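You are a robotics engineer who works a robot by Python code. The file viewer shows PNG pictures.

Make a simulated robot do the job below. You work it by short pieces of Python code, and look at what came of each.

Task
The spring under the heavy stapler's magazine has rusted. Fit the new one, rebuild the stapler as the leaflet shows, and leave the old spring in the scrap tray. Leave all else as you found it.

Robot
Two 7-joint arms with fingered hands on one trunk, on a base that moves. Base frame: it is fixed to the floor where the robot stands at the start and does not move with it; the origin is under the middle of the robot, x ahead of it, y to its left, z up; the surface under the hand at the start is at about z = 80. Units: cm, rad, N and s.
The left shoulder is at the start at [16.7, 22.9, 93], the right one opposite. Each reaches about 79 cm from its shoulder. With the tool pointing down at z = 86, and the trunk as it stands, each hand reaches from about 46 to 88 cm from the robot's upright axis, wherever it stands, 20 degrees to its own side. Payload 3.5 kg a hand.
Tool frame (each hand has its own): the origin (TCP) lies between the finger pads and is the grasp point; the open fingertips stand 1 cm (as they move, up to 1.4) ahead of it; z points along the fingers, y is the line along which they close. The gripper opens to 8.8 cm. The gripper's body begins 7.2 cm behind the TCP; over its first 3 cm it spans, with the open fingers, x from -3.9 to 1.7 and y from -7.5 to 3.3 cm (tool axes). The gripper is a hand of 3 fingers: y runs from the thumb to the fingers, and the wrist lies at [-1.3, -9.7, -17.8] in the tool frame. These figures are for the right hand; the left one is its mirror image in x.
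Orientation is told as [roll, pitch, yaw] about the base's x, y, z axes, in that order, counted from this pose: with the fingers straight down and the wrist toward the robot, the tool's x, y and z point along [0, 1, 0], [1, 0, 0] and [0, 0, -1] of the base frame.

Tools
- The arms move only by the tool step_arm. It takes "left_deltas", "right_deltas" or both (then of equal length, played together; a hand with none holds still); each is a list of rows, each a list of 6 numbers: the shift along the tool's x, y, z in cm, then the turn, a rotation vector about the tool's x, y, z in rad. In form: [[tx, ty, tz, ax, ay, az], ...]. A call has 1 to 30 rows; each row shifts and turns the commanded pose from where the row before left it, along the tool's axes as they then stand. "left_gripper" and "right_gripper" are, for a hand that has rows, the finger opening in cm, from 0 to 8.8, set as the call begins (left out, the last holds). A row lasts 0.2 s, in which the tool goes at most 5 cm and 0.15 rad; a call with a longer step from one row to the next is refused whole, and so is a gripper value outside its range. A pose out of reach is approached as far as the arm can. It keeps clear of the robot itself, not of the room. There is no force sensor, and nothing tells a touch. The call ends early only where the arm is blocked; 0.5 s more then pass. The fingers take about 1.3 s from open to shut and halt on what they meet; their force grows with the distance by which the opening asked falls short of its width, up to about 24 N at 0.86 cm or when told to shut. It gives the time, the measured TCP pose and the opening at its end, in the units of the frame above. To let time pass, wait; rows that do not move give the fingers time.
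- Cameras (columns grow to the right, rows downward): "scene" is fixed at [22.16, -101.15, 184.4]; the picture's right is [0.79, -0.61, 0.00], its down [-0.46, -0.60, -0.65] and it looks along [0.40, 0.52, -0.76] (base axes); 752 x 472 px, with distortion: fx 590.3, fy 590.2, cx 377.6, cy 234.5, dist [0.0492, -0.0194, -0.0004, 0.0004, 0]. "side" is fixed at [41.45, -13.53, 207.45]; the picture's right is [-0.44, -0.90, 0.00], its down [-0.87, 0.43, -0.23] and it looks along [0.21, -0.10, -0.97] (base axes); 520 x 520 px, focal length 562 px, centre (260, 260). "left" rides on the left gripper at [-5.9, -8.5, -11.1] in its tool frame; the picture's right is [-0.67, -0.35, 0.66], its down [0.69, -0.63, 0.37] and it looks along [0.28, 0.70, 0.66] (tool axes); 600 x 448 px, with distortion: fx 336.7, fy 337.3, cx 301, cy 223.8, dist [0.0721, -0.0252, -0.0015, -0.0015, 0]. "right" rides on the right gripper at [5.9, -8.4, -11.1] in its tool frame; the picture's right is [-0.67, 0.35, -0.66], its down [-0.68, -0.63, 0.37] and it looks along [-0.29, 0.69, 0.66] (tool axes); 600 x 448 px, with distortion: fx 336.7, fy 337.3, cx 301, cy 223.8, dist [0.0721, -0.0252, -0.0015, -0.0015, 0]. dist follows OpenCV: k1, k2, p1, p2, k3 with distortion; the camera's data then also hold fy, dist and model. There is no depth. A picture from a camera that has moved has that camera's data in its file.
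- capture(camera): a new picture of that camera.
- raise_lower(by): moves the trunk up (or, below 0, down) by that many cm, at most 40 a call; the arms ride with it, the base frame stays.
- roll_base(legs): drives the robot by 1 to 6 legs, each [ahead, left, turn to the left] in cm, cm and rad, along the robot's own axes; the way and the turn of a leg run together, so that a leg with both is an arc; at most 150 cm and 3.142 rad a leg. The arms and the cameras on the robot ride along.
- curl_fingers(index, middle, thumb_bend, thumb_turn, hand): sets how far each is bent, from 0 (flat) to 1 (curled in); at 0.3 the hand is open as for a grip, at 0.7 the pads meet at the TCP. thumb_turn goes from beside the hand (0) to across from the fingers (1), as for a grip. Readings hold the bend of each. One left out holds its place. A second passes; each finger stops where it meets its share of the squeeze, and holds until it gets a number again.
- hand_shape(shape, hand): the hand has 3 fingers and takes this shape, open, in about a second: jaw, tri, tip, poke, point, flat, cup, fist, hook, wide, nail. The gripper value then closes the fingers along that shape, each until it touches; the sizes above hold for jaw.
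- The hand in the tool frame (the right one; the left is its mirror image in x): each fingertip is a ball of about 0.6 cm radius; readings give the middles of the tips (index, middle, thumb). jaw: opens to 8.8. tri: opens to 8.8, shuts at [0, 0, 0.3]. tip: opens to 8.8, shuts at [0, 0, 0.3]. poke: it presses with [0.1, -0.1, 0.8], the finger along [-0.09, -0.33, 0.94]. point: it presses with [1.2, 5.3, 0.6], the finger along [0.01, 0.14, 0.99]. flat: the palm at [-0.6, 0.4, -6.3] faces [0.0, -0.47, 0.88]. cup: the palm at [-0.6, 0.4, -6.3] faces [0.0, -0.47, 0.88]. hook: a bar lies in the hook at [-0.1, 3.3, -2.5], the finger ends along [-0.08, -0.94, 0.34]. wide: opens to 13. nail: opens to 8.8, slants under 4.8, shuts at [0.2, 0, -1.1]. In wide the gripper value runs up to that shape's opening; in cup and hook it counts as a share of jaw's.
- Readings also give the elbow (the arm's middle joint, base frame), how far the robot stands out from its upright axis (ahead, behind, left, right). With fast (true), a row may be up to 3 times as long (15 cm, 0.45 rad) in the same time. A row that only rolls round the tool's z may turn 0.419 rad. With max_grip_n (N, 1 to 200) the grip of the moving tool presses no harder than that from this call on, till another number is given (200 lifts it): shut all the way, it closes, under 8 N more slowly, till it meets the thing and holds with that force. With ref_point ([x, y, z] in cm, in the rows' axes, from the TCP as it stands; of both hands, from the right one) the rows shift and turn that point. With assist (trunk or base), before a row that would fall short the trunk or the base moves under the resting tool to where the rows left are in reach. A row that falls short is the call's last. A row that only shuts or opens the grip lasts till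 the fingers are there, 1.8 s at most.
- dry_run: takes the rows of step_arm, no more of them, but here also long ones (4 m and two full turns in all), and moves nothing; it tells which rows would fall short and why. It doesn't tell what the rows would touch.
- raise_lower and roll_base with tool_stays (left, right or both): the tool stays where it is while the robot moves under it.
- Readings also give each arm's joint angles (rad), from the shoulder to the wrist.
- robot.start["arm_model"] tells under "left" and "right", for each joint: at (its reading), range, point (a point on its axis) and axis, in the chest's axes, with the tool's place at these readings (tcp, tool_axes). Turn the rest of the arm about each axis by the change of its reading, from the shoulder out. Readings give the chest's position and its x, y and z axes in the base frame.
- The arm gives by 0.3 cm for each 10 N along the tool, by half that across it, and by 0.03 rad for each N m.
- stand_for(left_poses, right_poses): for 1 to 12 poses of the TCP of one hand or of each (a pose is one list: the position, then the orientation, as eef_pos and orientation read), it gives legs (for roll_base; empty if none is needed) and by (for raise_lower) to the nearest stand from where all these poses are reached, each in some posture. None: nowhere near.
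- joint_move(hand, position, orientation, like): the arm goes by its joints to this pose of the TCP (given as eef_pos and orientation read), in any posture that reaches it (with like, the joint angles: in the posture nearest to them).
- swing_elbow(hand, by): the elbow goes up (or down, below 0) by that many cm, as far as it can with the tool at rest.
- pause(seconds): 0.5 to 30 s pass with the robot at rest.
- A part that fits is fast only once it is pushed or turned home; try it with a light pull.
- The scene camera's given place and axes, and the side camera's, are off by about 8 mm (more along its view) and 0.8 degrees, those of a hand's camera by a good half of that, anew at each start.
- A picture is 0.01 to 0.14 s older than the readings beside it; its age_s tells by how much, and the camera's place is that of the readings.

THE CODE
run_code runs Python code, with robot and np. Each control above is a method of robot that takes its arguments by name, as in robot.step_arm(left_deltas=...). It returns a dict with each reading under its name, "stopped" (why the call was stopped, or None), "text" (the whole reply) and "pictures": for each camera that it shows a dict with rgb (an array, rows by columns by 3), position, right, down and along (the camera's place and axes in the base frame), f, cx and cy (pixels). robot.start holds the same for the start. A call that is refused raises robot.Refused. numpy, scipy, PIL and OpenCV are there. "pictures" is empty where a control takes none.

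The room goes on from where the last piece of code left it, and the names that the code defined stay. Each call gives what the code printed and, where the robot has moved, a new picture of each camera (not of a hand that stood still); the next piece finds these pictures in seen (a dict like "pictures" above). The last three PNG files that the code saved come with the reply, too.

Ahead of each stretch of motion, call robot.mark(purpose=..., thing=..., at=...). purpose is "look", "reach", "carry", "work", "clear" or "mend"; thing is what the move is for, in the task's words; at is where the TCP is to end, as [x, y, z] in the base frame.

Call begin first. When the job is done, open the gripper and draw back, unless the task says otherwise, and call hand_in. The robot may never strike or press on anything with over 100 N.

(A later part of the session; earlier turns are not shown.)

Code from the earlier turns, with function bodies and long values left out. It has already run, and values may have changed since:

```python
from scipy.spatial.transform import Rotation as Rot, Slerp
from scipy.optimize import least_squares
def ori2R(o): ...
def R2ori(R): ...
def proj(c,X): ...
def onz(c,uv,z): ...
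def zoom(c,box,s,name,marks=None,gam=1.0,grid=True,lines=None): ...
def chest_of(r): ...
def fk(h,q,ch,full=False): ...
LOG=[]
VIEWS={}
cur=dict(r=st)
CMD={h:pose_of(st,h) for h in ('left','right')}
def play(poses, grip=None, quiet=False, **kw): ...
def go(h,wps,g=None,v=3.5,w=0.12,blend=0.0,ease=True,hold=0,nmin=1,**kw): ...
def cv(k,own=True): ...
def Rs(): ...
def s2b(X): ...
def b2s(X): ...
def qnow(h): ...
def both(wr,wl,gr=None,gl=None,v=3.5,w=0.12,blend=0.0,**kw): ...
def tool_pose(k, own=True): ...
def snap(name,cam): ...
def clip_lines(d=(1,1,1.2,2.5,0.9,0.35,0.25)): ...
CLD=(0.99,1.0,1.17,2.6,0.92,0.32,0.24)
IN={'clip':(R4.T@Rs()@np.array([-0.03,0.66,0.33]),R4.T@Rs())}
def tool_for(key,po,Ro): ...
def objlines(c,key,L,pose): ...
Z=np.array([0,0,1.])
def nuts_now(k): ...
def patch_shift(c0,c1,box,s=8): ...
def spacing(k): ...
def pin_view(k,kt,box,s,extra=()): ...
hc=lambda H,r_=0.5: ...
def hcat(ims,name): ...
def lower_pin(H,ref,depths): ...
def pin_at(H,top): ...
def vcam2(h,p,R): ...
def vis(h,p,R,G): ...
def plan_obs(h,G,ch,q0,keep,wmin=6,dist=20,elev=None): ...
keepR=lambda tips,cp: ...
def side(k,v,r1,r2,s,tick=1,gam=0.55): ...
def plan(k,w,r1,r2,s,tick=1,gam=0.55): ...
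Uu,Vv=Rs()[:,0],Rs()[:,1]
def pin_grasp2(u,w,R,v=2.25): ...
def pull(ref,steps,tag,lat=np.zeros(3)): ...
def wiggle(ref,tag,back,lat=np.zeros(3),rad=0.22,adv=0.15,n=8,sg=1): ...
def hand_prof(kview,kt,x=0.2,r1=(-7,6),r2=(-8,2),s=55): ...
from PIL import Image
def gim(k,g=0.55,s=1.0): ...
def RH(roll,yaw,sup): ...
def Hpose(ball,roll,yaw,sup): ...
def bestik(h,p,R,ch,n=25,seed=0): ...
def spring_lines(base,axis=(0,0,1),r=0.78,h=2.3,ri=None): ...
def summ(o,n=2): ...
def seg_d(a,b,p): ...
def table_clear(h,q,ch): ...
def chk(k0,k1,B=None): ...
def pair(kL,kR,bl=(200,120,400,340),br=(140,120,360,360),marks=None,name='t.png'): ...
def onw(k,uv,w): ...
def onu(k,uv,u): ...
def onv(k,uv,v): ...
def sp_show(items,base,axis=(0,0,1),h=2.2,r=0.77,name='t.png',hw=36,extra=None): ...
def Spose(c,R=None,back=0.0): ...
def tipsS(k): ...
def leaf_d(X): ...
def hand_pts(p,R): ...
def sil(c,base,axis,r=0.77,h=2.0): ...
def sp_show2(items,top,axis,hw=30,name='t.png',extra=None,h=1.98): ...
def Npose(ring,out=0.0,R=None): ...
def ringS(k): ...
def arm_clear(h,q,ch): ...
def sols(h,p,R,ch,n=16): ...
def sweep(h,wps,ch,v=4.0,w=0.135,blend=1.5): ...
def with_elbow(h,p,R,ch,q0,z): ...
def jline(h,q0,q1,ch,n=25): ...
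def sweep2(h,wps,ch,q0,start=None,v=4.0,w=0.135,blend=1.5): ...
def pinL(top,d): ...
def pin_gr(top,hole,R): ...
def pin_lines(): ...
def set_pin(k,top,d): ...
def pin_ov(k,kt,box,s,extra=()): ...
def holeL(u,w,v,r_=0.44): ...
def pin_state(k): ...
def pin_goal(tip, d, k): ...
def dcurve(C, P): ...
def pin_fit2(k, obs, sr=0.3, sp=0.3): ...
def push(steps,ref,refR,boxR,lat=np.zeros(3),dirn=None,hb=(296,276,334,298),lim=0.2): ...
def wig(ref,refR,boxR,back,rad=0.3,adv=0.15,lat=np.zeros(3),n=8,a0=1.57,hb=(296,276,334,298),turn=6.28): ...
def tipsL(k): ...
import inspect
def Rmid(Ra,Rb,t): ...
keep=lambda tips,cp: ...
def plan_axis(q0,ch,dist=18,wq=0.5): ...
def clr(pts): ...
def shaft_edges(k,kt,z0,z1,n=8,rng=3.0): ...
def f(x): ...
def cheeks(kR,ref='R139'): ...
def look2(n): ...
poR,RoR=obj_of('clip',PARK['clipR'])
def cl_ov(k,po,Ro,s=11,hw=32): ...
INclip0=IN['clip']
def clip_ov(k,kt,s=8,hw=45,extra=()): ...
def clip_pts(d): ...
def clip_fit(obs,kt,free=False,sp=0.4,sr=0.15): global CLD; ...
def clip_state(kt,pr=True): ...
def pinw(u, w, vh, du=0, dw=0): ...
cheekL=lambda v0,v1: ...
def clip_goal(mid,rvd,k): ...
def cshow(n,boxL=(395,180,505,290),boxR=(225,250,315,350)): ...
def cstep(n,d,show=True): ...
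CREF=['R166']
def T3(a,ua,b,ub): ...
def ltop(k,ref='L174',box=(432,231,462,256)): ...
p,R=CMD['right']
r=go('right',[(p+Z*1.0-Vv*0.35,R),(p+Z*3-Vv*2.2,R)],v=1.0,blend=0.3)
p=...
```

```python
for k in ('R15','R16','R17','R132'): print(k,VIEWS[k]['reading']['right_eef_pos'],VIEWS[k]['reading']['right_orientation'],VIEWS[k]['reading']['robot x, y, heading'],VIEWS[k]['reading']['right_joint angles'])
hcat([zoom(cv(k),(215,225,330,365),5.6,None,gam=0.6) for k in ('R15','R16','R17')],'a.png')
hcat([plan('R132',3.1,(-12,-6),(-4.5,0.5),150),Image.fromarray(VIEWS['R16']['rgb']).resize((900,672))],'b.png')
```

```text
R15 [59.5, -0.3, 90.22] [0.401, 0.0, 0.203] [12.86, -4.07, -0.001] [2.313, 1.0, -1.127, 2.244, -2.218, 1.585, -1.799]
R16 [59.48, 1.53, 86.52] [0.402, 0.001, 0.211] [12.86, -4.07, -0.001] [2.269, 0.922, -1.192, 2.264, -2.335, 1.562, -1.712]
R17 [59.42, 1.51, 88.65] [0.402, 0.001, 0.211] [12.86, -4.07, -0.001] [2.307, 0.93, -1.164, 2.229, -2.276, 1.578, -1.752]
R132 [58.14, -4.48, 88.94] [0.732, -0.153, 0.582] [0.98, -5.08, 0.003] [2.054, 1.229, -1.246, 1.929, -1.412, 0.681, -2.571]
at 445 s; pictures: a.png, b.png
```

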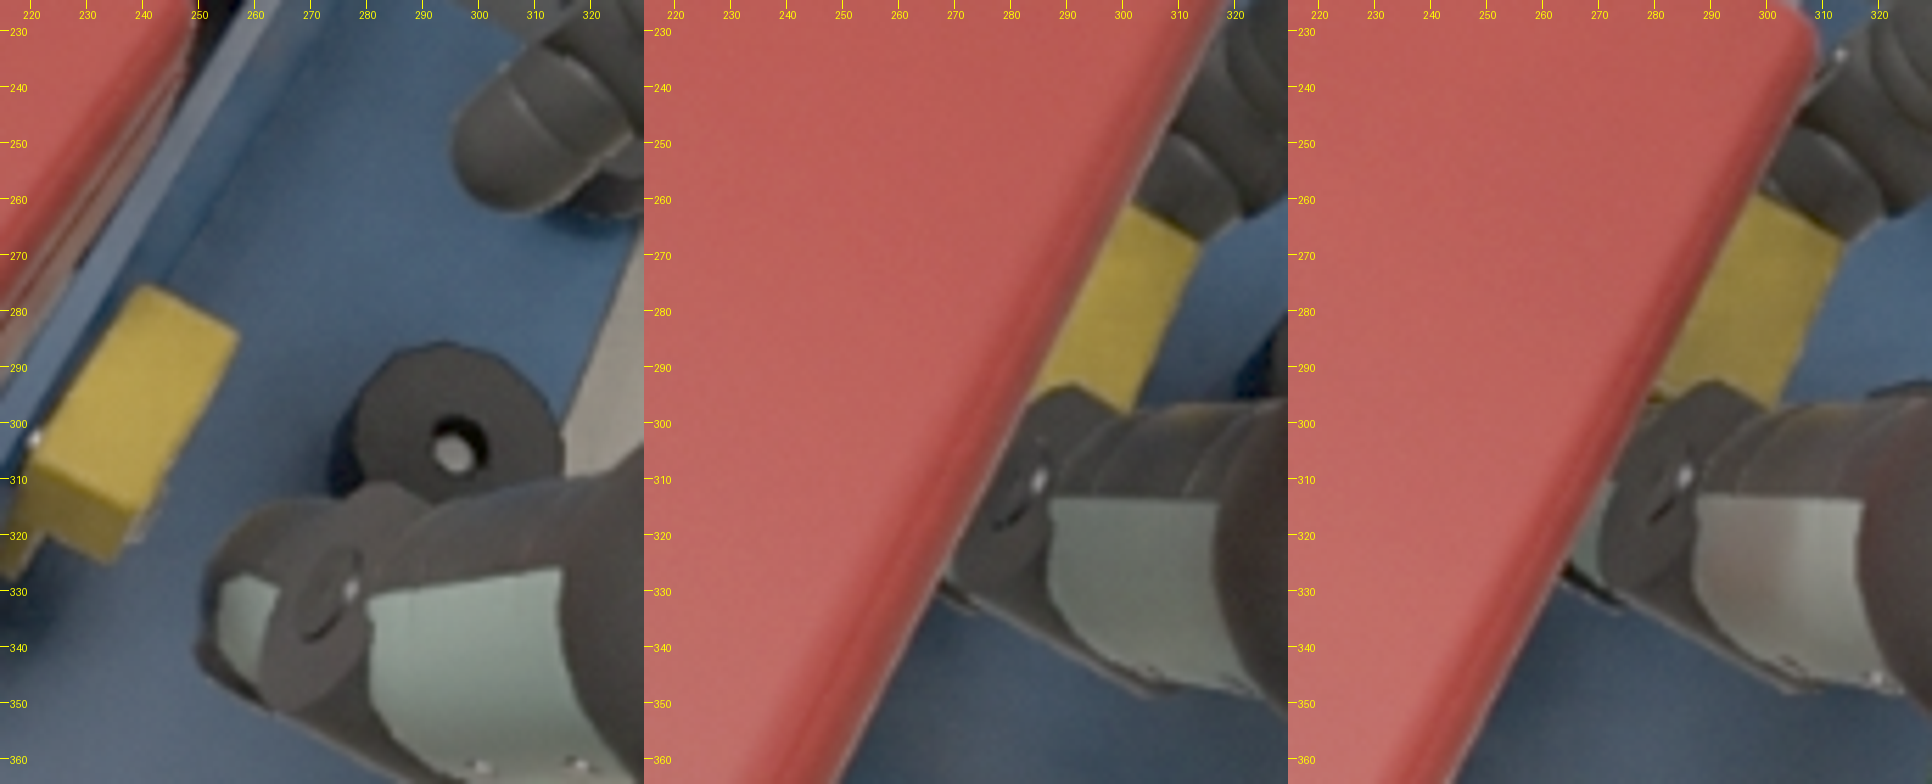

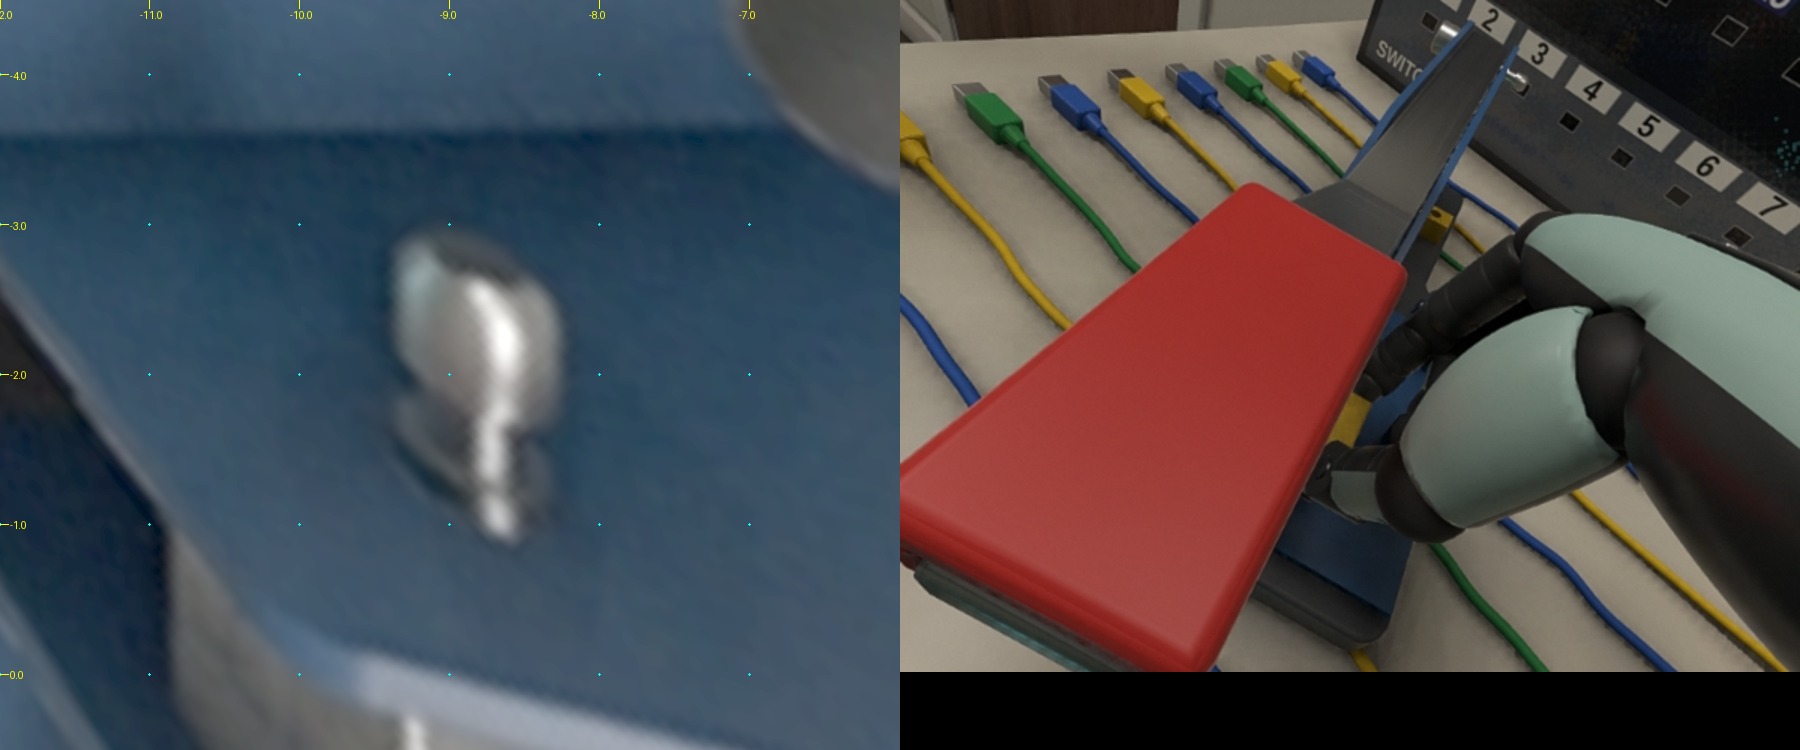

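```python
# rear clip in its slot
hcat([cl_ov('R158',poR,RoR,9,40),cl_ov('R159',poR,RoR,9,40),cl_ov('R162',poR,RoR,9,40)],'a.png')
roll=0.6
Mc=ori2R([roll,0,0]).T   # clip axes in tool
print(Mc.round(3), INclip0[1].round(3))
tc=np.array([0,-0.07,0.28])-Mc@np.array([0,-0.58,-0.42])
IN['clip']=(tc,Mc)
pk2,Rk2=tool_for('clip',poR+[-0.05,0.1,-0.2],Rot.from_euler('z',-1.68).as_matrix()); print(pk2,R2ori(Rk2))
ch=chest_of(cur['r']); pr,Rr=CMD['right']
wr=[(np.array([79,-12,96.]),Rmid(Rr,Rk2,0.2)),(pk2+[-1,9,11],Rmid(Rr,Rk2,0.88)),(pk2+[0,0,3.2],Rk2),(pk2,Rk2)]
ps,Q=sweep2('right',wr,ch,qnow('right'))
pC2,RC2=tool_for('clip',s2b((-8.93,-1.82,4.85)),Rs()); print(pC2,R2ori(RC2))
wr2=[(pk2+Z*3,Rk2),(pk2+[-4,9,10],Rmid(Rk2,RC2,0.15)),(np.array([63,-14,94.]),Rmid(Rk2,RC2,0.9)),(pC2+Z*3.5-Vv*2,RC2),(pC2,RC2)]
ps2,Q2=sweep2('right',wr2,ch,Q[-1],start=(pk2,Rk2))
for i in range(0,len(ps2),3): P_=fk('right',Q2[i],ch,True)[3]; print(i,ps2[i][0].round(1),P_[3].round(0),P_[5].round(0),Q2[i].round(2))
pl,Rl=CMD['left']; wl=[(pl+Vv*4+Z*3,Rl),(np.array([68,30,101.]),ori2R([-0.6,0,0.1]))]
ps3,Q3=sweep2('left',wl,ch,qnow('left'))
```

```text
[[ 0.     0.825  0.565]
 [ 1.     0.     0.   ]
 [ 0.     0.565 -0.825]] [[-0.004  0.921  0.39 ]
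 [ 1.     0.005 -0.001]
 [-0.003  0.39  -0.921]]
[ 79.042 -52.742  83.661] [ 0.6   0.   -1.68]
20 miss 0.00 clear [30.1 24.1] el [ 58. -30. 104.] end q [ 2.3   1.67 -1.82  1.78 -2.69  1.78 -1.17] [ 43. -54. 101.]
[59.664  1.148 86.735] [0.6   0.    0.239]
21 miss 0.00 clear [34.7 14.4] el [ 54. -40. 107.] end q [ 2.49  1.07 -1.55  2.33 -2.23  1.   -1.33] [ 54. -40. 107.]
0 [ 79.  -52.6  85.5] [ 43. -54. 101.] [ 69. -42.  99.] [ 2.34  1.67 -1.81  1.77 -2.69  1.82 -1.23]
3 [ 75.6 -44.9  92.2] [ 41. -54. 103.] [ 63. -37. 106.] [ 2.52  1.74 -1.73  1.99 -2.66  1.95 -1.45]
6 [ 72.2 -36.7  93.7] [ 39. -55. 102.] [ 58. -34. 108.] [ 2.58  1.8  -1.65  2.2  -2.47  1.8  -1.54]
9 [ 68.9 -28.6  93.8] [ 39. -55. 103.] [ 54. -31. 108.] [ 2.6   1.81 -1.59  2.32 -2.23  1.55 -1.61]
12 [ 65.7 -20.6  93.9] [ 40. -54. 104.] [ 53. -29. 108.] [ 2.6   1.73 -1.55  2.36 -1.99  1.29 -1.71]
15 [ 62.6 -11.7  93.2] [ 45. -51. 106.] [ 54. -24. 107.] [ 2.57  1.54 -1.52  2.35 -1.84  1.06 -1.76]
18 [60.3 -1.5 89.6] [ 52. -43. 107.] [ 53. -15. 104.] [ 2.53  1.19 -1.52  2.32 -2.05  0.98 -1.48]
8 miss 0.00 clear [25.8 22.4] el [46. 44. 94.] end q [ 1.6   2.05 -0.61  1.76  2.58 -1.36  1.06] [ 32.  47. 102.]
at 445 s; pictures: a.png
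```

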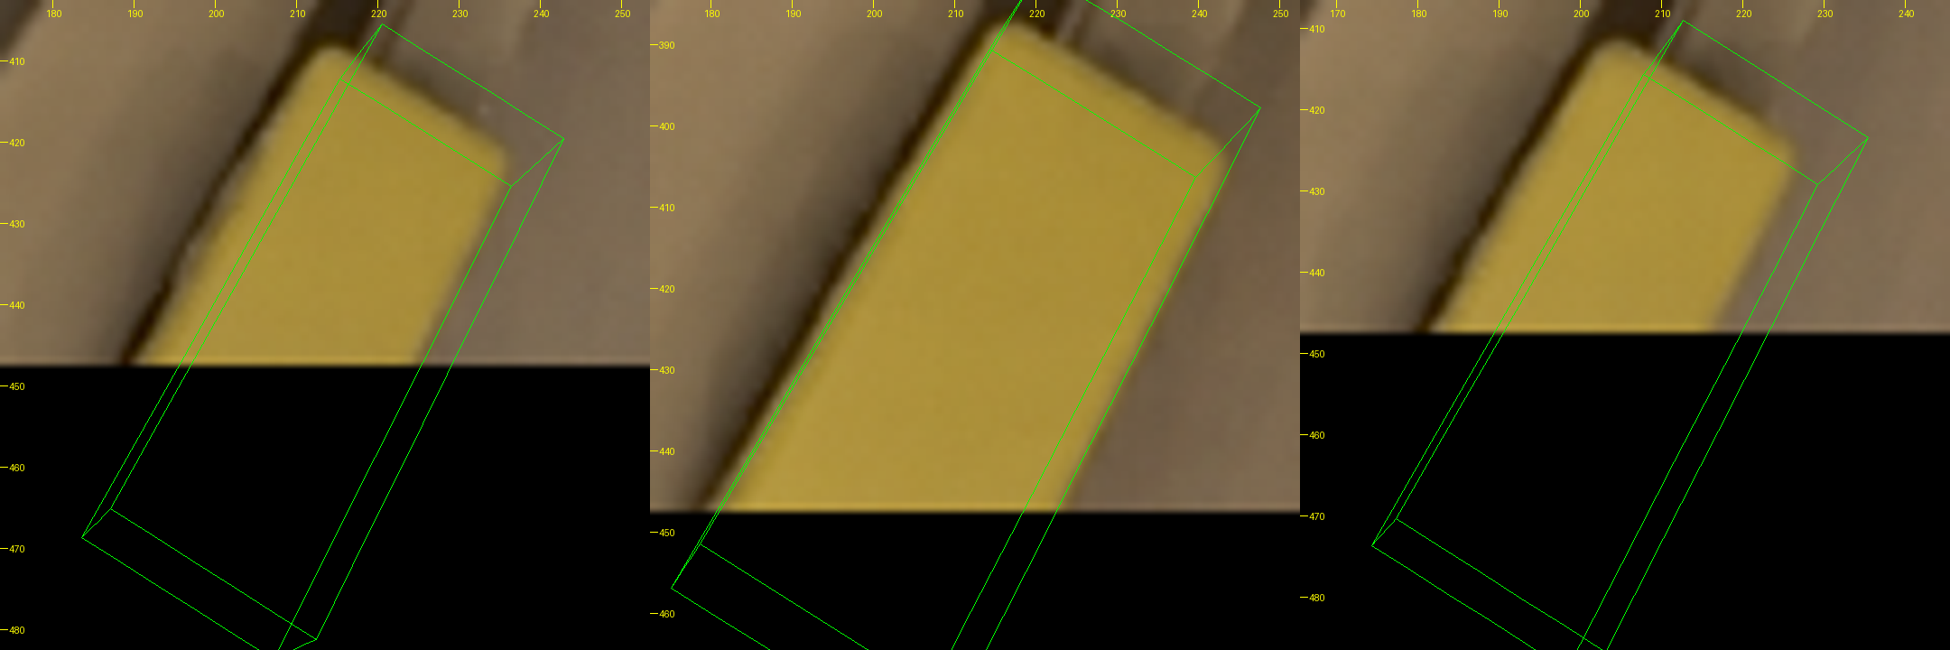

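```python
roll=0.52; Mc=ori2R([roll,0,0]).T; tc=np.array([0,-0.07,0.28])-Mc@np.array([0,-0.58,-0.42]); IN['clip']=(tc,Mc)
poR2=poR+[0.08,0.1,-0.2]; RoR2=Rot.from_euler('z',-1.68).as_matrix()
pk2,Rk2=tool_for('clip',poR2,RoR2)
wr=[(np.array([79,-12,96.]),Rmid(Rr,Rk2,0.2)),(pk2+[-1,9,11],Rmid(Rr,Rk2,0.88)),(pk2+[0,0,2.6],Rk2)]
wl=[(pl+Vv*4+Z*3,Rl),(np.array([67,27,100.]),ori2R([-0.55,0,0.0]))]
ps3,Q3=sweep2('left',wl,ch,qnow('left'))
robot.mark(purpose="reach", thing="rear clip", at=[float(x) for x in pk2])
r=both(wr,wl,gr=2.9,gl=6.0,v=4.0,w=0.135,blend=1.5)
snap('R178','right')
hcat([cl_ov('R178',poR2,RoR2,9,50)],'a.png'); print(tool_pose('R178')[0]-CMD['right'][0])
```

```text
7 miss 0.00 clear [25.8 22.6] el [46. 45. 94.] end q [ 1.62  2.01 -0.59  1.83  2.57 -1.39  1.06] [ 33.  47. 102.]
right p [ 79.1  -52.62  86.19] o [ 0.518 -0.005 -1.673] gap 2.94 err [-0.09   0.124 -0.083] [-0.005  0.003  0.007] q [ 2.346  1.646 -1.77   1.709 -2.674  1.901 -1.381]
left p [66.99 27.06 99.88] o [-0.555  0.     0.004] gap 6.24 err [-0.01  0.06 -0.12] [-0.005 -0.     0.004] q [ 1.597  2.025 -0.574  1.827  2.583 -1.382  1.051]
[-0.039  0.06  -0.055]
at 451 s; pictures: scene, right, left, side, a.png
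```

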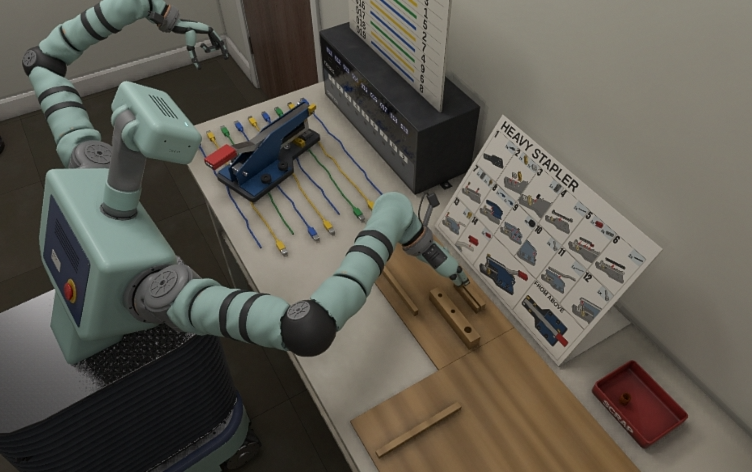

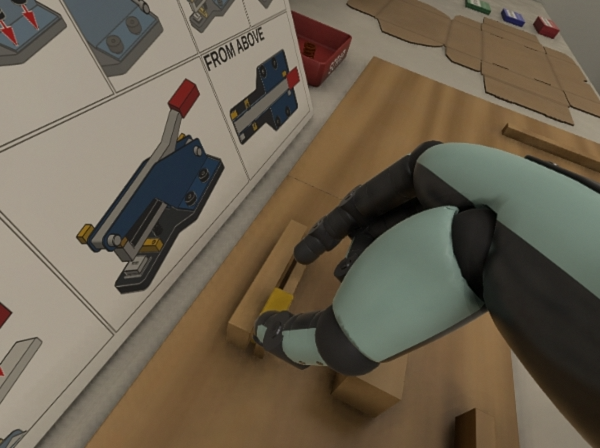

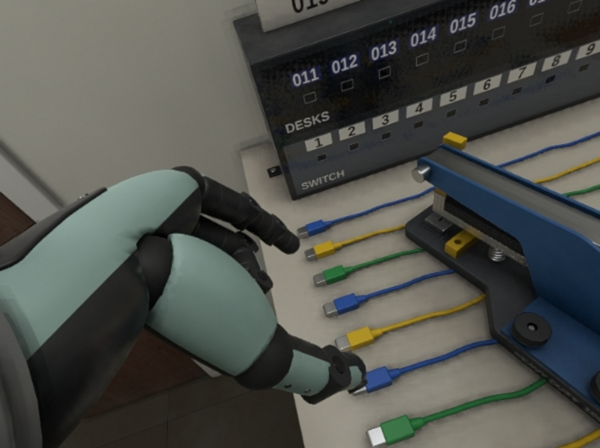

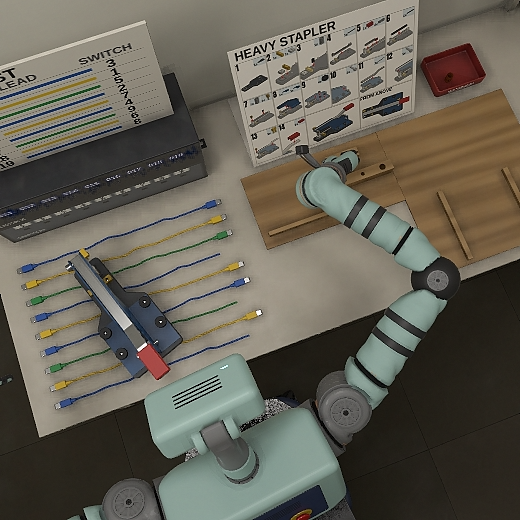

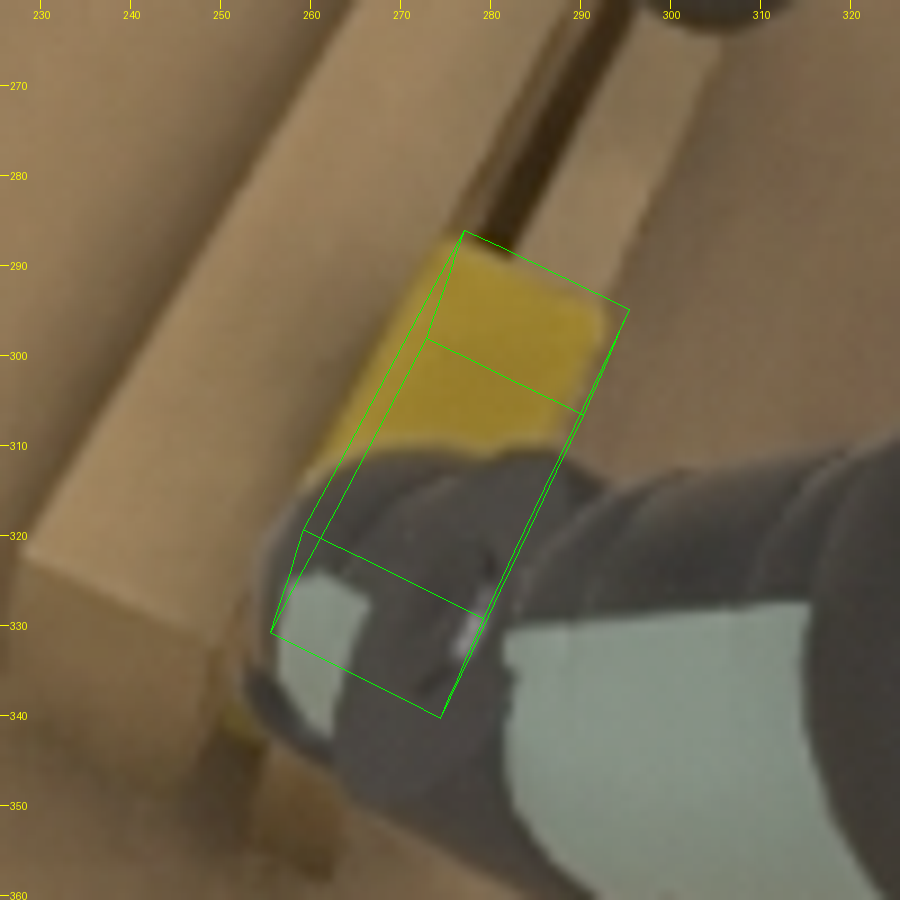

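```python
X=onz(cv('R178'),np.array([274.6,286.3]),poR2[2]); X2=onz(cv('R178'),np.array([293,295]),poR2[2]); dd=(X+X2)/2-(poR2+RoR2@[0.94,-0.5,0]); print(dd)
poR3=poR2+dd; pk3,_=tool_for('clip',poR3,RoR2); e=tool_pose('R178')[0]-CMD['right'][0]
r=go('right',[(pk3-0.5*e+Z*1.0,Rk2),(pk3-0.5*e-Z*0.05,Rk2)],v=0.9,hold=1)
snap('R179','right'); pt,Rt=tool_pose('R179'); print('off',pt-pk3, (RoR2.T@(pt+np.array(r['right_fingertips'])@Rt.T-poR3).T).T[[0,2]])
hcat([cl_ov('R179',poR3,RoR2,9,50)],'a.png')
```

```text
[0.107 0.008 0.   ]
right p [ 79.54 -52.71  83.75] o [ 0.519 -0.004 -1.673] gap 3.0 err [0.223 0.056 0.099] [-0.004  0.001  0.007] q [ 2.283  1.639 -1.768  1.723 -2.67   1.845 -1.306]
off [0.209 0.075 0.036] [[ 1.954 -0.357 -0.45 ]
 [-2.107 -0.406 -0.238]]
at 453 s; pictures: scene, right, side, a.png
```

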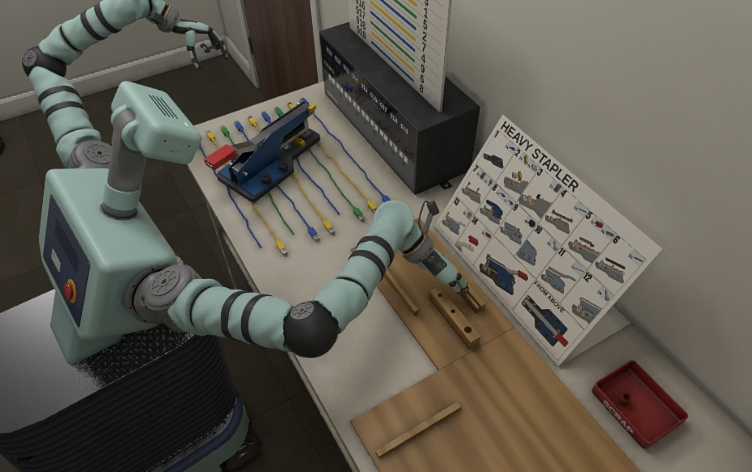

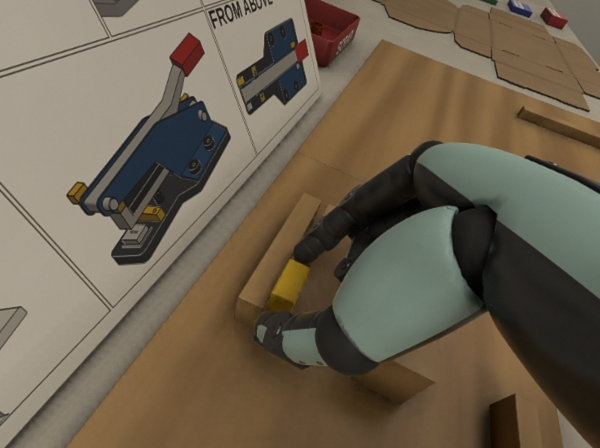

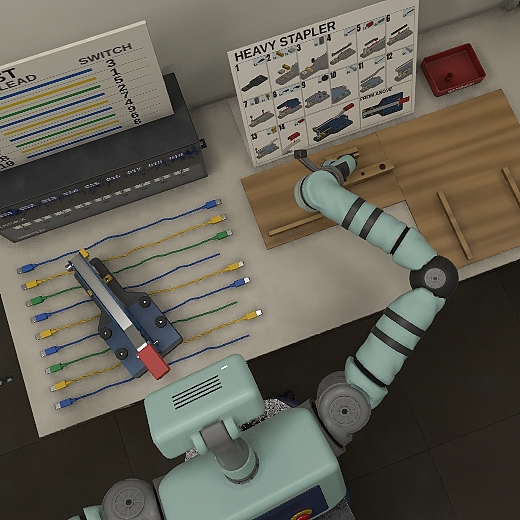

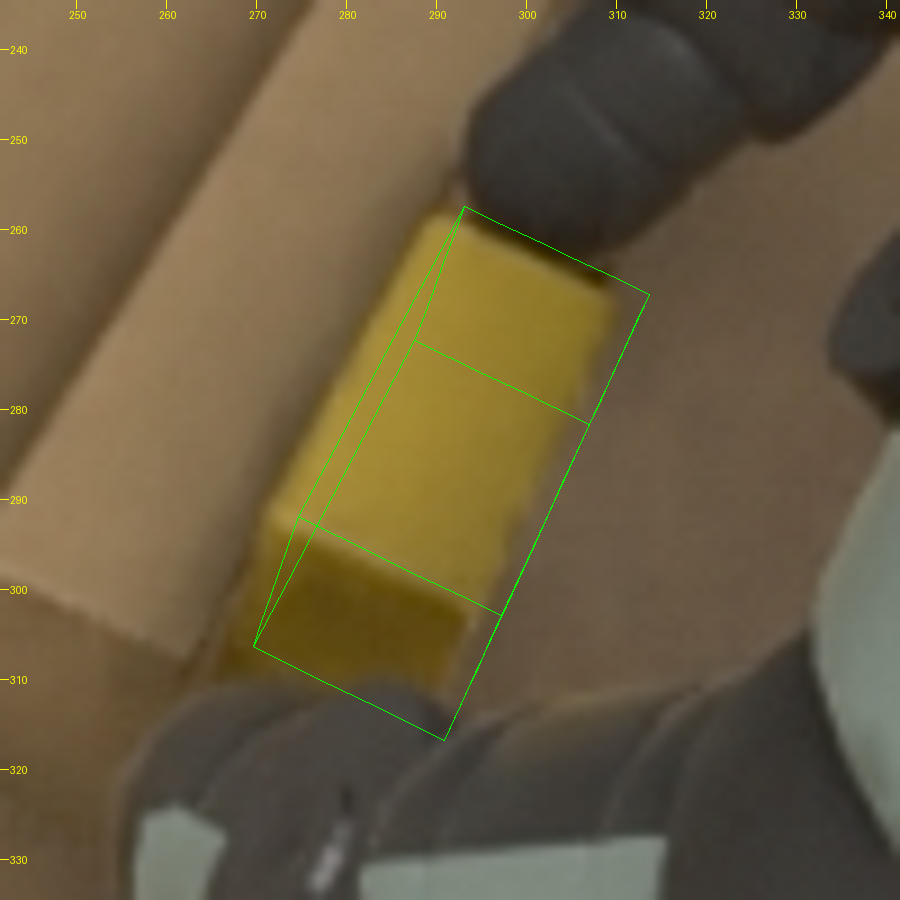

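```python
p,R=CMD['right']
r=play({'right':[(p-Z*0.1,R)]*4},{'right':0},max_grip_n=13); print(r['right_fingertips'])
snap('R180','right')
if 1.3<r['right_finger_gap']<1.9:
    robot.mark(purpose="carry", thing="rear clip", at=[float(x) for x in pC2])
    r=go('right',[(p+Z*2.6+[0.03,0,0],R)],v=0.8,hold=1); print(r['right_fingertips'])
    snap('R181','right')
    hcat([zoom(cv(k),(245,240,325,335),7.5,None,gam=0.6) for k in ('R180','R181','R176')],'a.png')
```

```text
right p [ 79.51 -52.7   83.73] o [ 0.519 -0.006 -1.674] gap 1.55 err [0.193 0.066 0.179] [-0.006  0.002  0.006] q [ 2.283  1.637 -1.77   1.723 -2.672  1.847 -1.306]
[[0.02, 1.36, 0.39], [-0.73, -0.32, -4.18], [-0.06, -1.4, 0.17]]
right p [ 79.32 -52.61  86.29] o [ 0.518 -0.005 -1.675] gap 1.34 err [-0.027  0.156  0.039] [-0.005  0.003  0.005] q [ 2.335  1.639 -1.756  1.698 -2.674  1.902 -1.384]
[[-0.03, 1.31, 0.44], [-0.7, -0.22, -4.84], [0.06, -1.44, 0.22]]
at 455 s; pictures: scene, right, side, a.png
```

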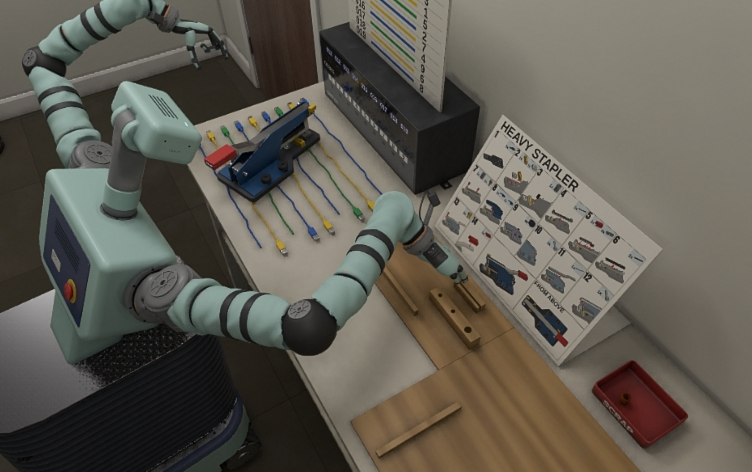

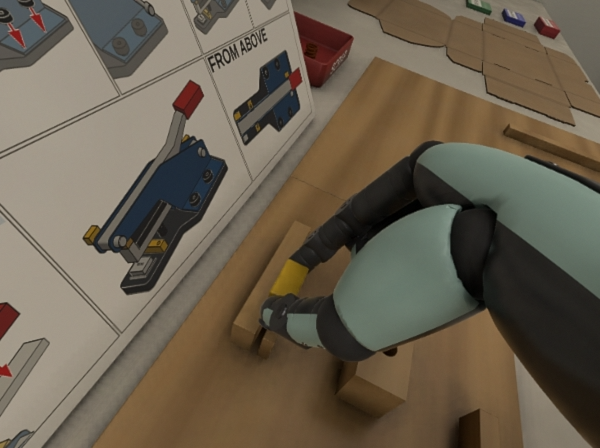

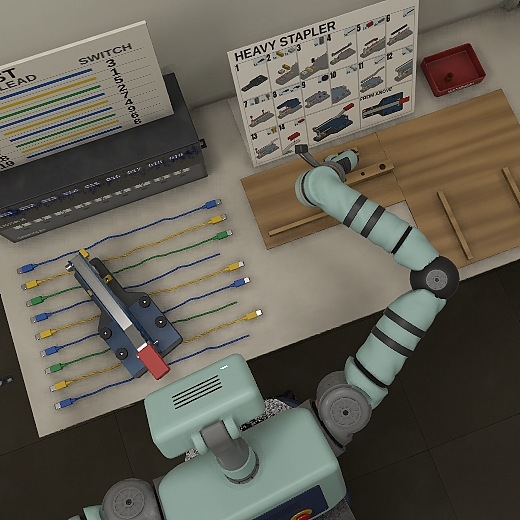

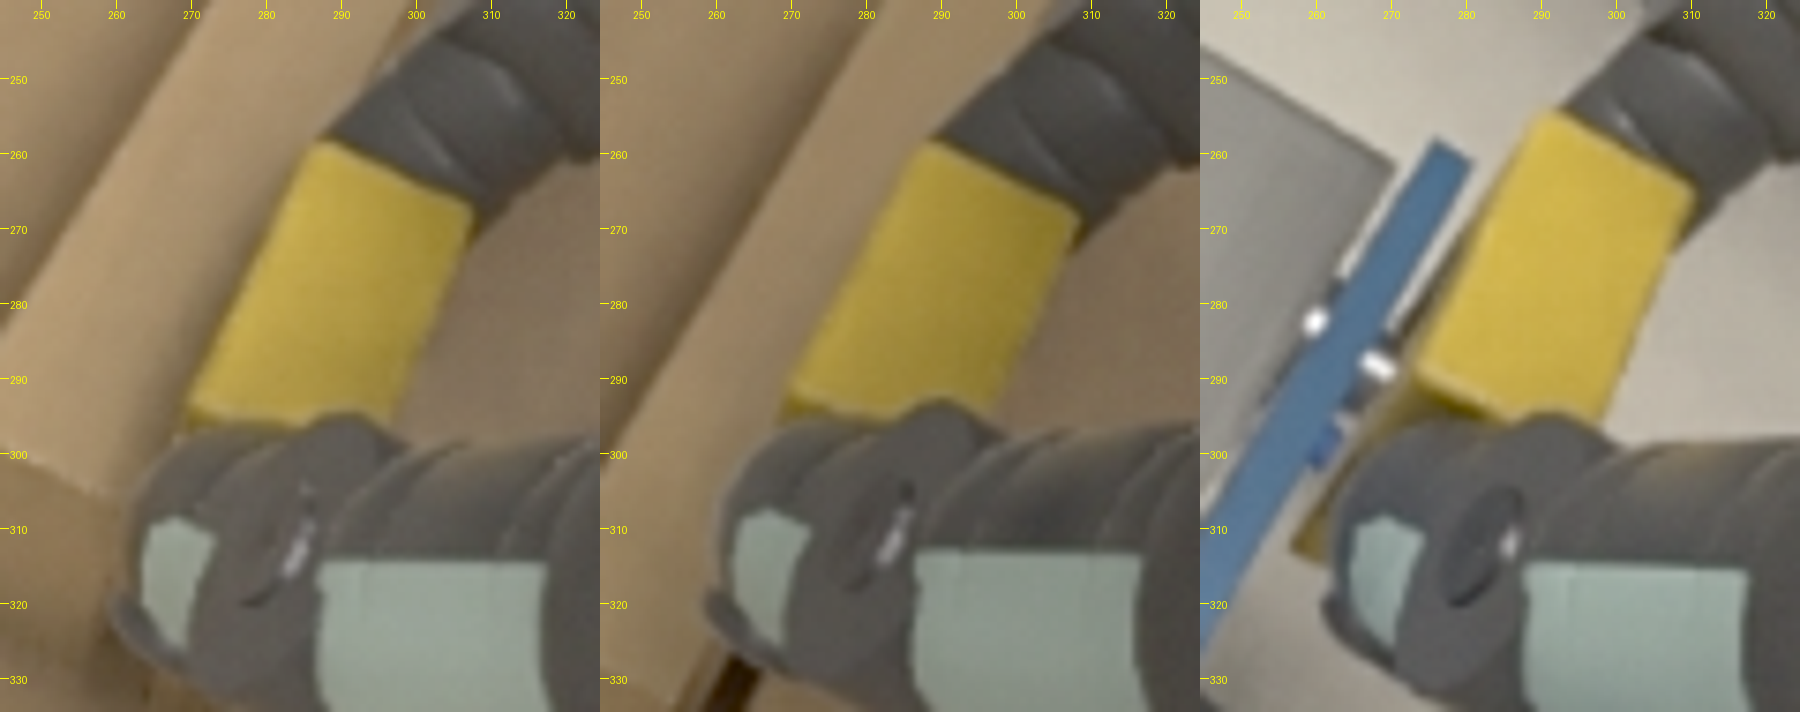

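```python
def clip_fit1(k,pts,roll,ty,sroll=0.02):
    pose=tool_pose(k); c=cv(k); Q=clip_pts(CLD); M0=ori2R([roll,0,0]).T
    def mk(x): return x[:3],M0@Rot.from_rotvec(x[3:]).as_matrix()
    def f(x):
        t,M=mk(x); return np.concatenate([(proj(c,pose[0]+pose[1]@(t+M@np.array(Q[n])))[0]-uv)/0.5 for n,uv in pts.items()]+[[((t+M@[0,-0.5,-0.5])[1]-ty)/0.02,x[3]/sroll,x[4]/0.015,x[5]/0.04]])
    s_=least_squares(f,np.r_[0.7,0,0,0,0,0]); t,M=mk(s_.x); print(k,s_.x.round(3),(s_.fun*0.5).round(1)); return t,M
sv=IN['clip']
IN['clip']=clip_fit1('R175',dict(fi=(290.7,252.4),fo=(311,263.2),ni=(273.6,287.5),Nn=(256.3,311)),0.36,-0.07,0.1); clip_state('R175')
IN['clip']=clip_fit1('R181',dict(fi=(287.7,257.7),fo=(308.7,268),ni=(269.7,291.8)),0.55,-0.07)
pC2,RC2=tool_for('clip',s2b((-8.93,-1.85,4.85)),Rs()); print(pC2,R2ori(Rs().T@RC2))
pr,Rr=CMD['right']; ch=chest_of(cur['r'])
pre=pC2+Z*2.6-Vv*0.9
wr2=[(pr+[-4,9,7],Rmid(Rr,RC2,0.15)),(np.array([63.5,-14,93.]),Rmid(Rr,RC2,0.9)),(pre+Z*1.0-Vv*3,RC2),(pre,RC2)]
ps2,Q2=sweep2('right',wr2,ch,qnow('right'))
r=go('right',wr2,v=4.0,w=0.135,blend=1.0,hold=1)
snap('R182','right'); clip_state('R182'); print(r['right_fingertips'])
exr=pinw(-8.94,3.08,1.42)
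cR=cv('R182')
hcat([zoom(cR,(205,245,320,365),8,None,gam=0.55,lines=[proj(cR,e) for e in exr[5:]]+objlines(cR,'clip',clip_lines(CLD),tool_pose('R182'))),zoom(cR,(205,245,320,365),8,None,gam=0.55)],'a.png')
```

```text
R175 [ 0.853 -0.1   -0.199  0.003 -0.028  0.037] [-0.1 -0.2  0.   0.3  0.2 -0.5 -0.2  0.5  0.1  0.  -0.9  0.5]
clip origin [14.56 -1.97  9.18] leg tips mid [14.64 -2.1   6.58] tilt [-0.001 -0.027  0.035]
R181 [ 0.675 -0.076  0.248  0.006 -0.008 -0.003] [ 0.   0.6 -0.1 -0.3  0.1 -0.3 -0.1  0.1 -0.3 -0. ]
[59.669  1.152 86.786] [0.544 0.008 0.003]
19 miss 0.00 clear [35.1 16.5] el [ 53. -41. 107.] end q [ 2.49  1.09 -1.44  2.27 -2.08  1.11 -1.54] [ 53. -41. 107.]
right p [59.95  0.37 89.38] o [0.543 0.008 0.24 ] gap 1.48 err [ 0.067  0.092 -0.006] [-0.001 -0.001 -0.002] q [ 2.545  1.096 -1.475  2.281 -2.053  1.086 -1.515]
clip origin [-8.8  -2.73  7.41] leg tips mid [-8.8  -2.86  4.81] tilt [-0.001 -0.     0.   ]
[[-0.03, 1.31, 0.44], [-0.7, -0.22, -4.84], [0.08, -1.51, 0.19]]
at 460 s; pictures: scene, right, side, a.png
```

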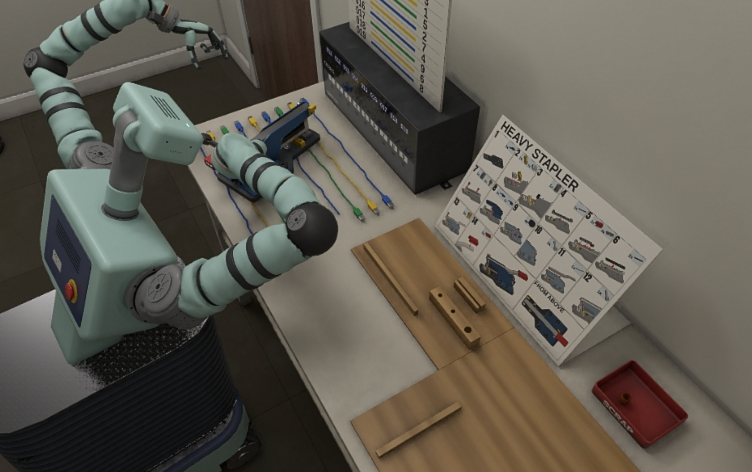

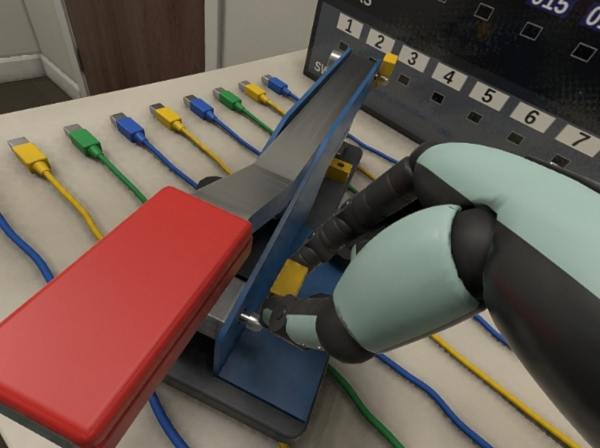

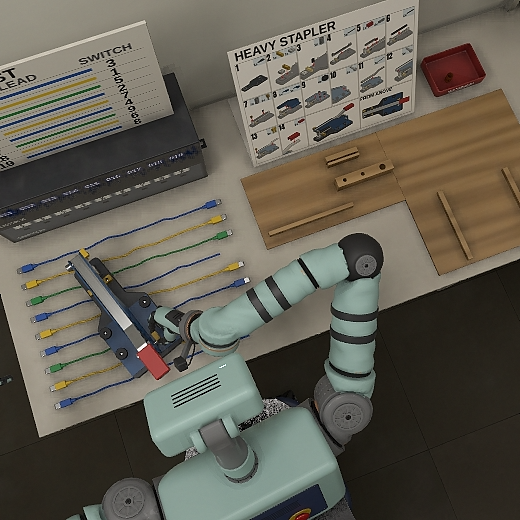

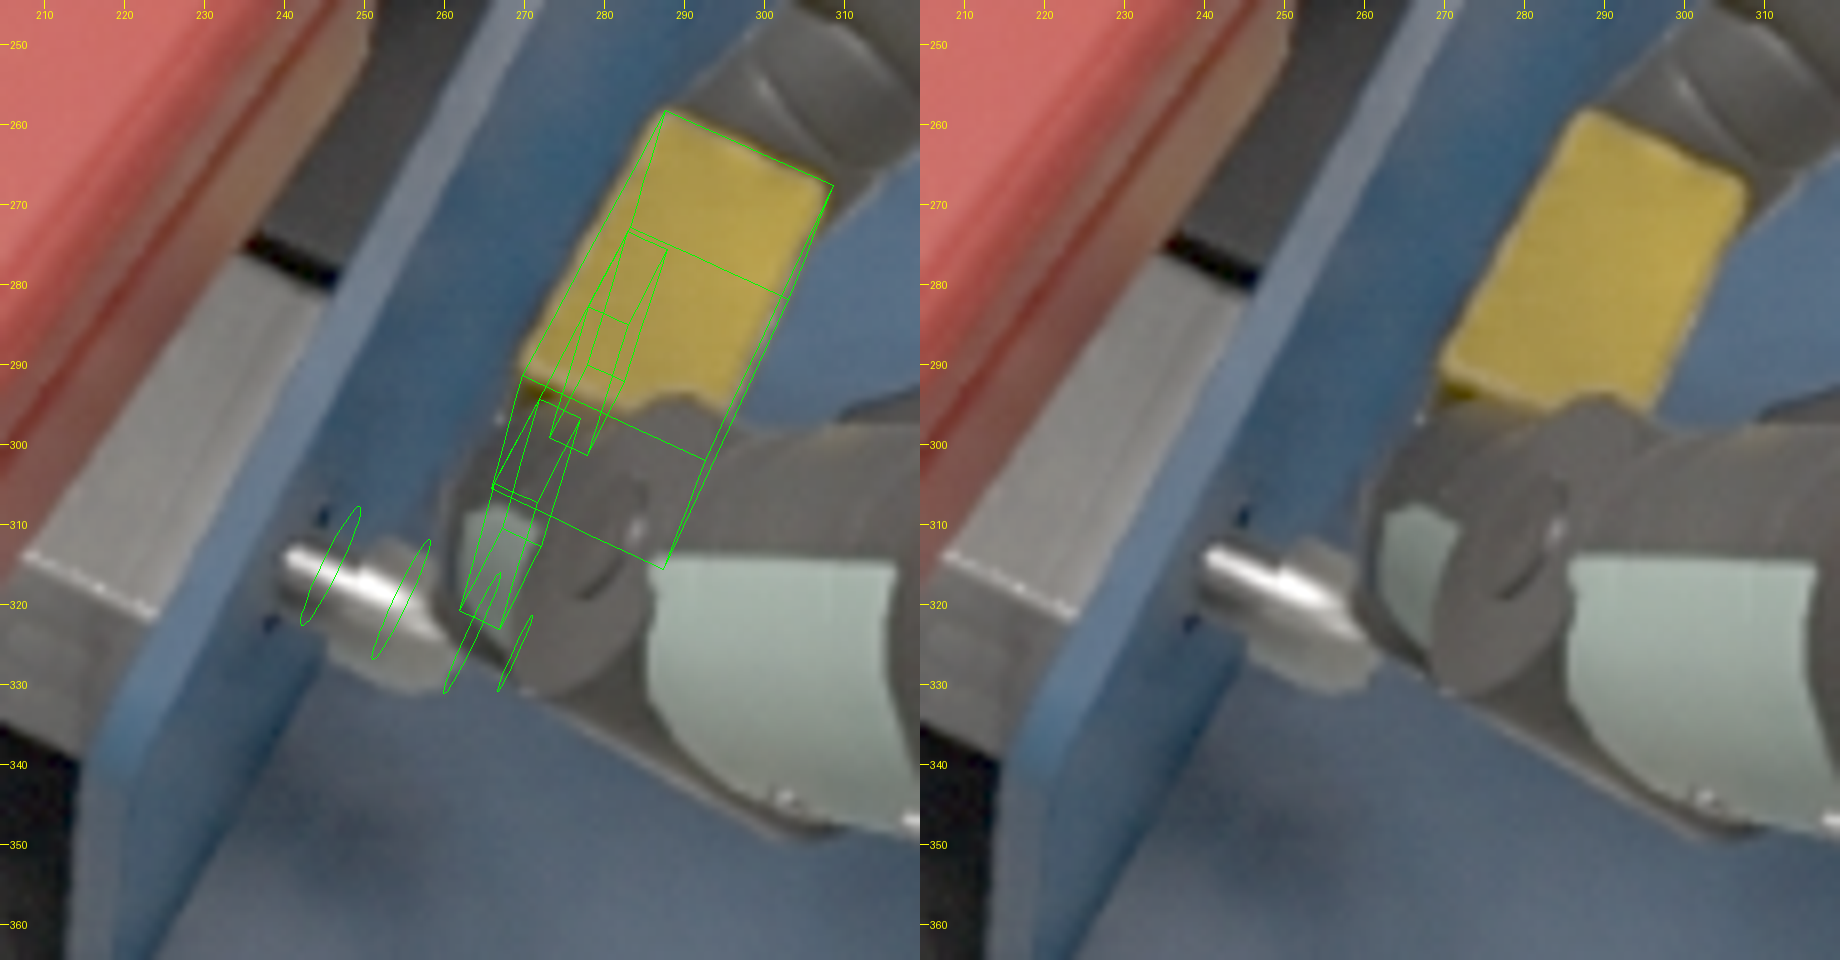

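```python
zoom(cR,(228,298,272,338),24,'a.png',gam=0.55)
print('hole',onw('R182',(241.7,315.7),3.08).round(2),'collar start',onw('R182',(248.3,318.3),3.08).round(2), 'collar mid',onw('R182',(255,322),3.08).round(2))
print('cheek top edge',[onw('R182',uv,w).round(2) for uv,w in (((249,284.5),4.5),((228,326),4.5))])
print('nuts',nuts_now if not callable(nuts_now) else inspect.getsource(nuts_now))
```

```text
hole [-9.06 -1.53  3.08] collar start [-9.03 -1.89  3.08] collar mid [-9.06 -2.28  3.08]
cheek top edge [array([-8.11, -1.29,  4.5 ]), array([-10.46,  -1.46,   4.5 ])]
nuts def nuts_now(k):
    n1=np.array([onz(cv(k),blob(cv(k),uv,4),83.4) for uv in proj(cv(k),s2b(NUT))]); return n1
at 460 s; pictures: a.png
```

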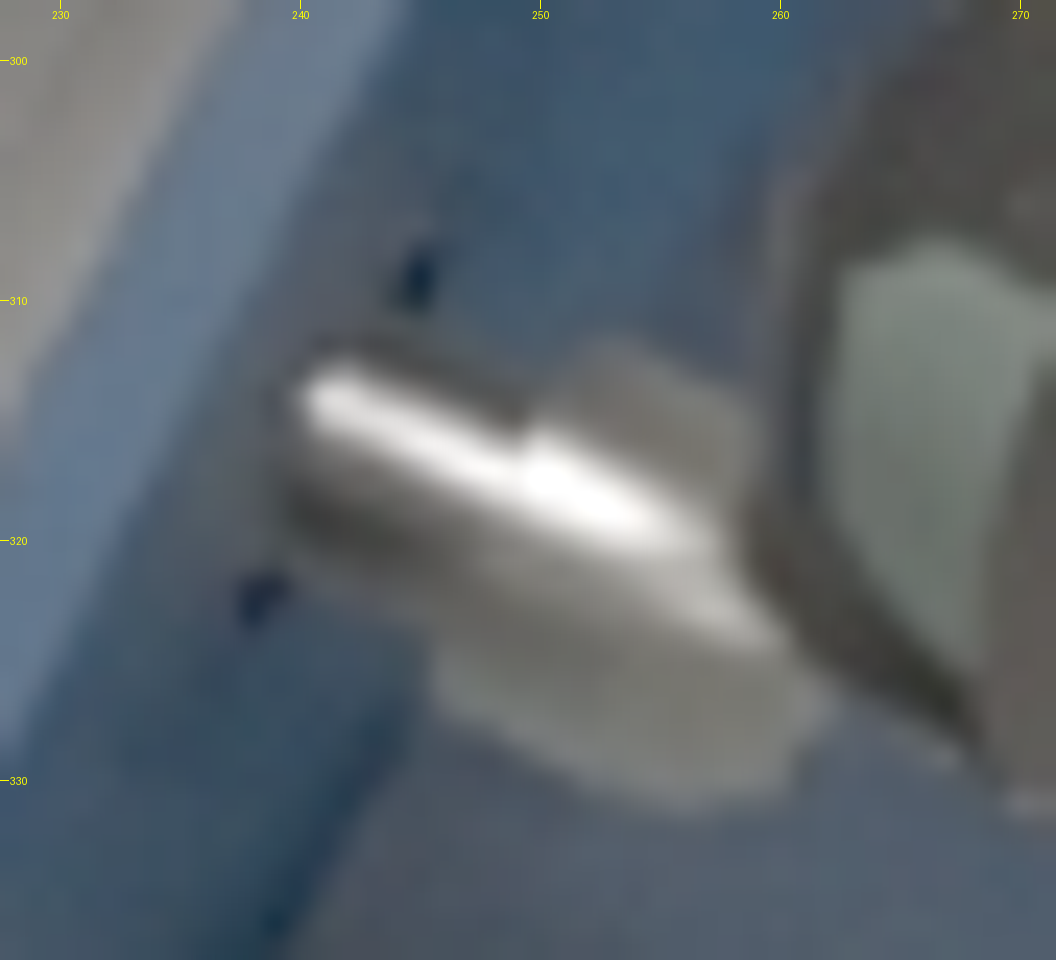

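```python
g=clip_goal((-9.05,-1.78,3.8),(0.0,0.0,0.0),'R182')
robot.mark(purpose="work", thing="rear clip", at=[float(x) for x in g[0]-Z*1.55])
r=go('right',[(g[0]+Z*0.55-Vv*0.15,g[1]),g],v=0.4,hold=1)
snap('R183','right'); clip_state('R183'); print(r['right_fingertips'])
exr=pinw(-9.05,3.08,1.71)
def rshow(k):
    cR=cv(k); hcat([zoom(cR,(225,245,320,350),9,None,gam=0.55,lines=[proj(cR,e) for e in exr[5:]]+objlines(cR,'clip',clip_lines(CLD),tool_pose(k))),zoom(cR,(225,245,320,350),9,None,gam=0.55)],'a.png')
rshow('R183')
```

```text
right p [59.41  1.39 88.36] o [0.543 0.008 0.24 ] gap 1.47 err [ 0.023  0.122 -0.018] [-0.002 -0.001 -0.002] q [ 2.548  1.052 -1.501  2.292 -2.11   1.08  -1.442]
clip origin [-9.08 -1.64  6.47] leg tips mid [-9.08 -1.76  3.87] tilt [-0.001 -0.001 -0.001]
[[-0.03, 1.31, 0.44], [-0.7, -0.22, -4.84], [-0.01, -1.54, 0.26]]
at 462 s; pictures: scene, right, side, a.png
```

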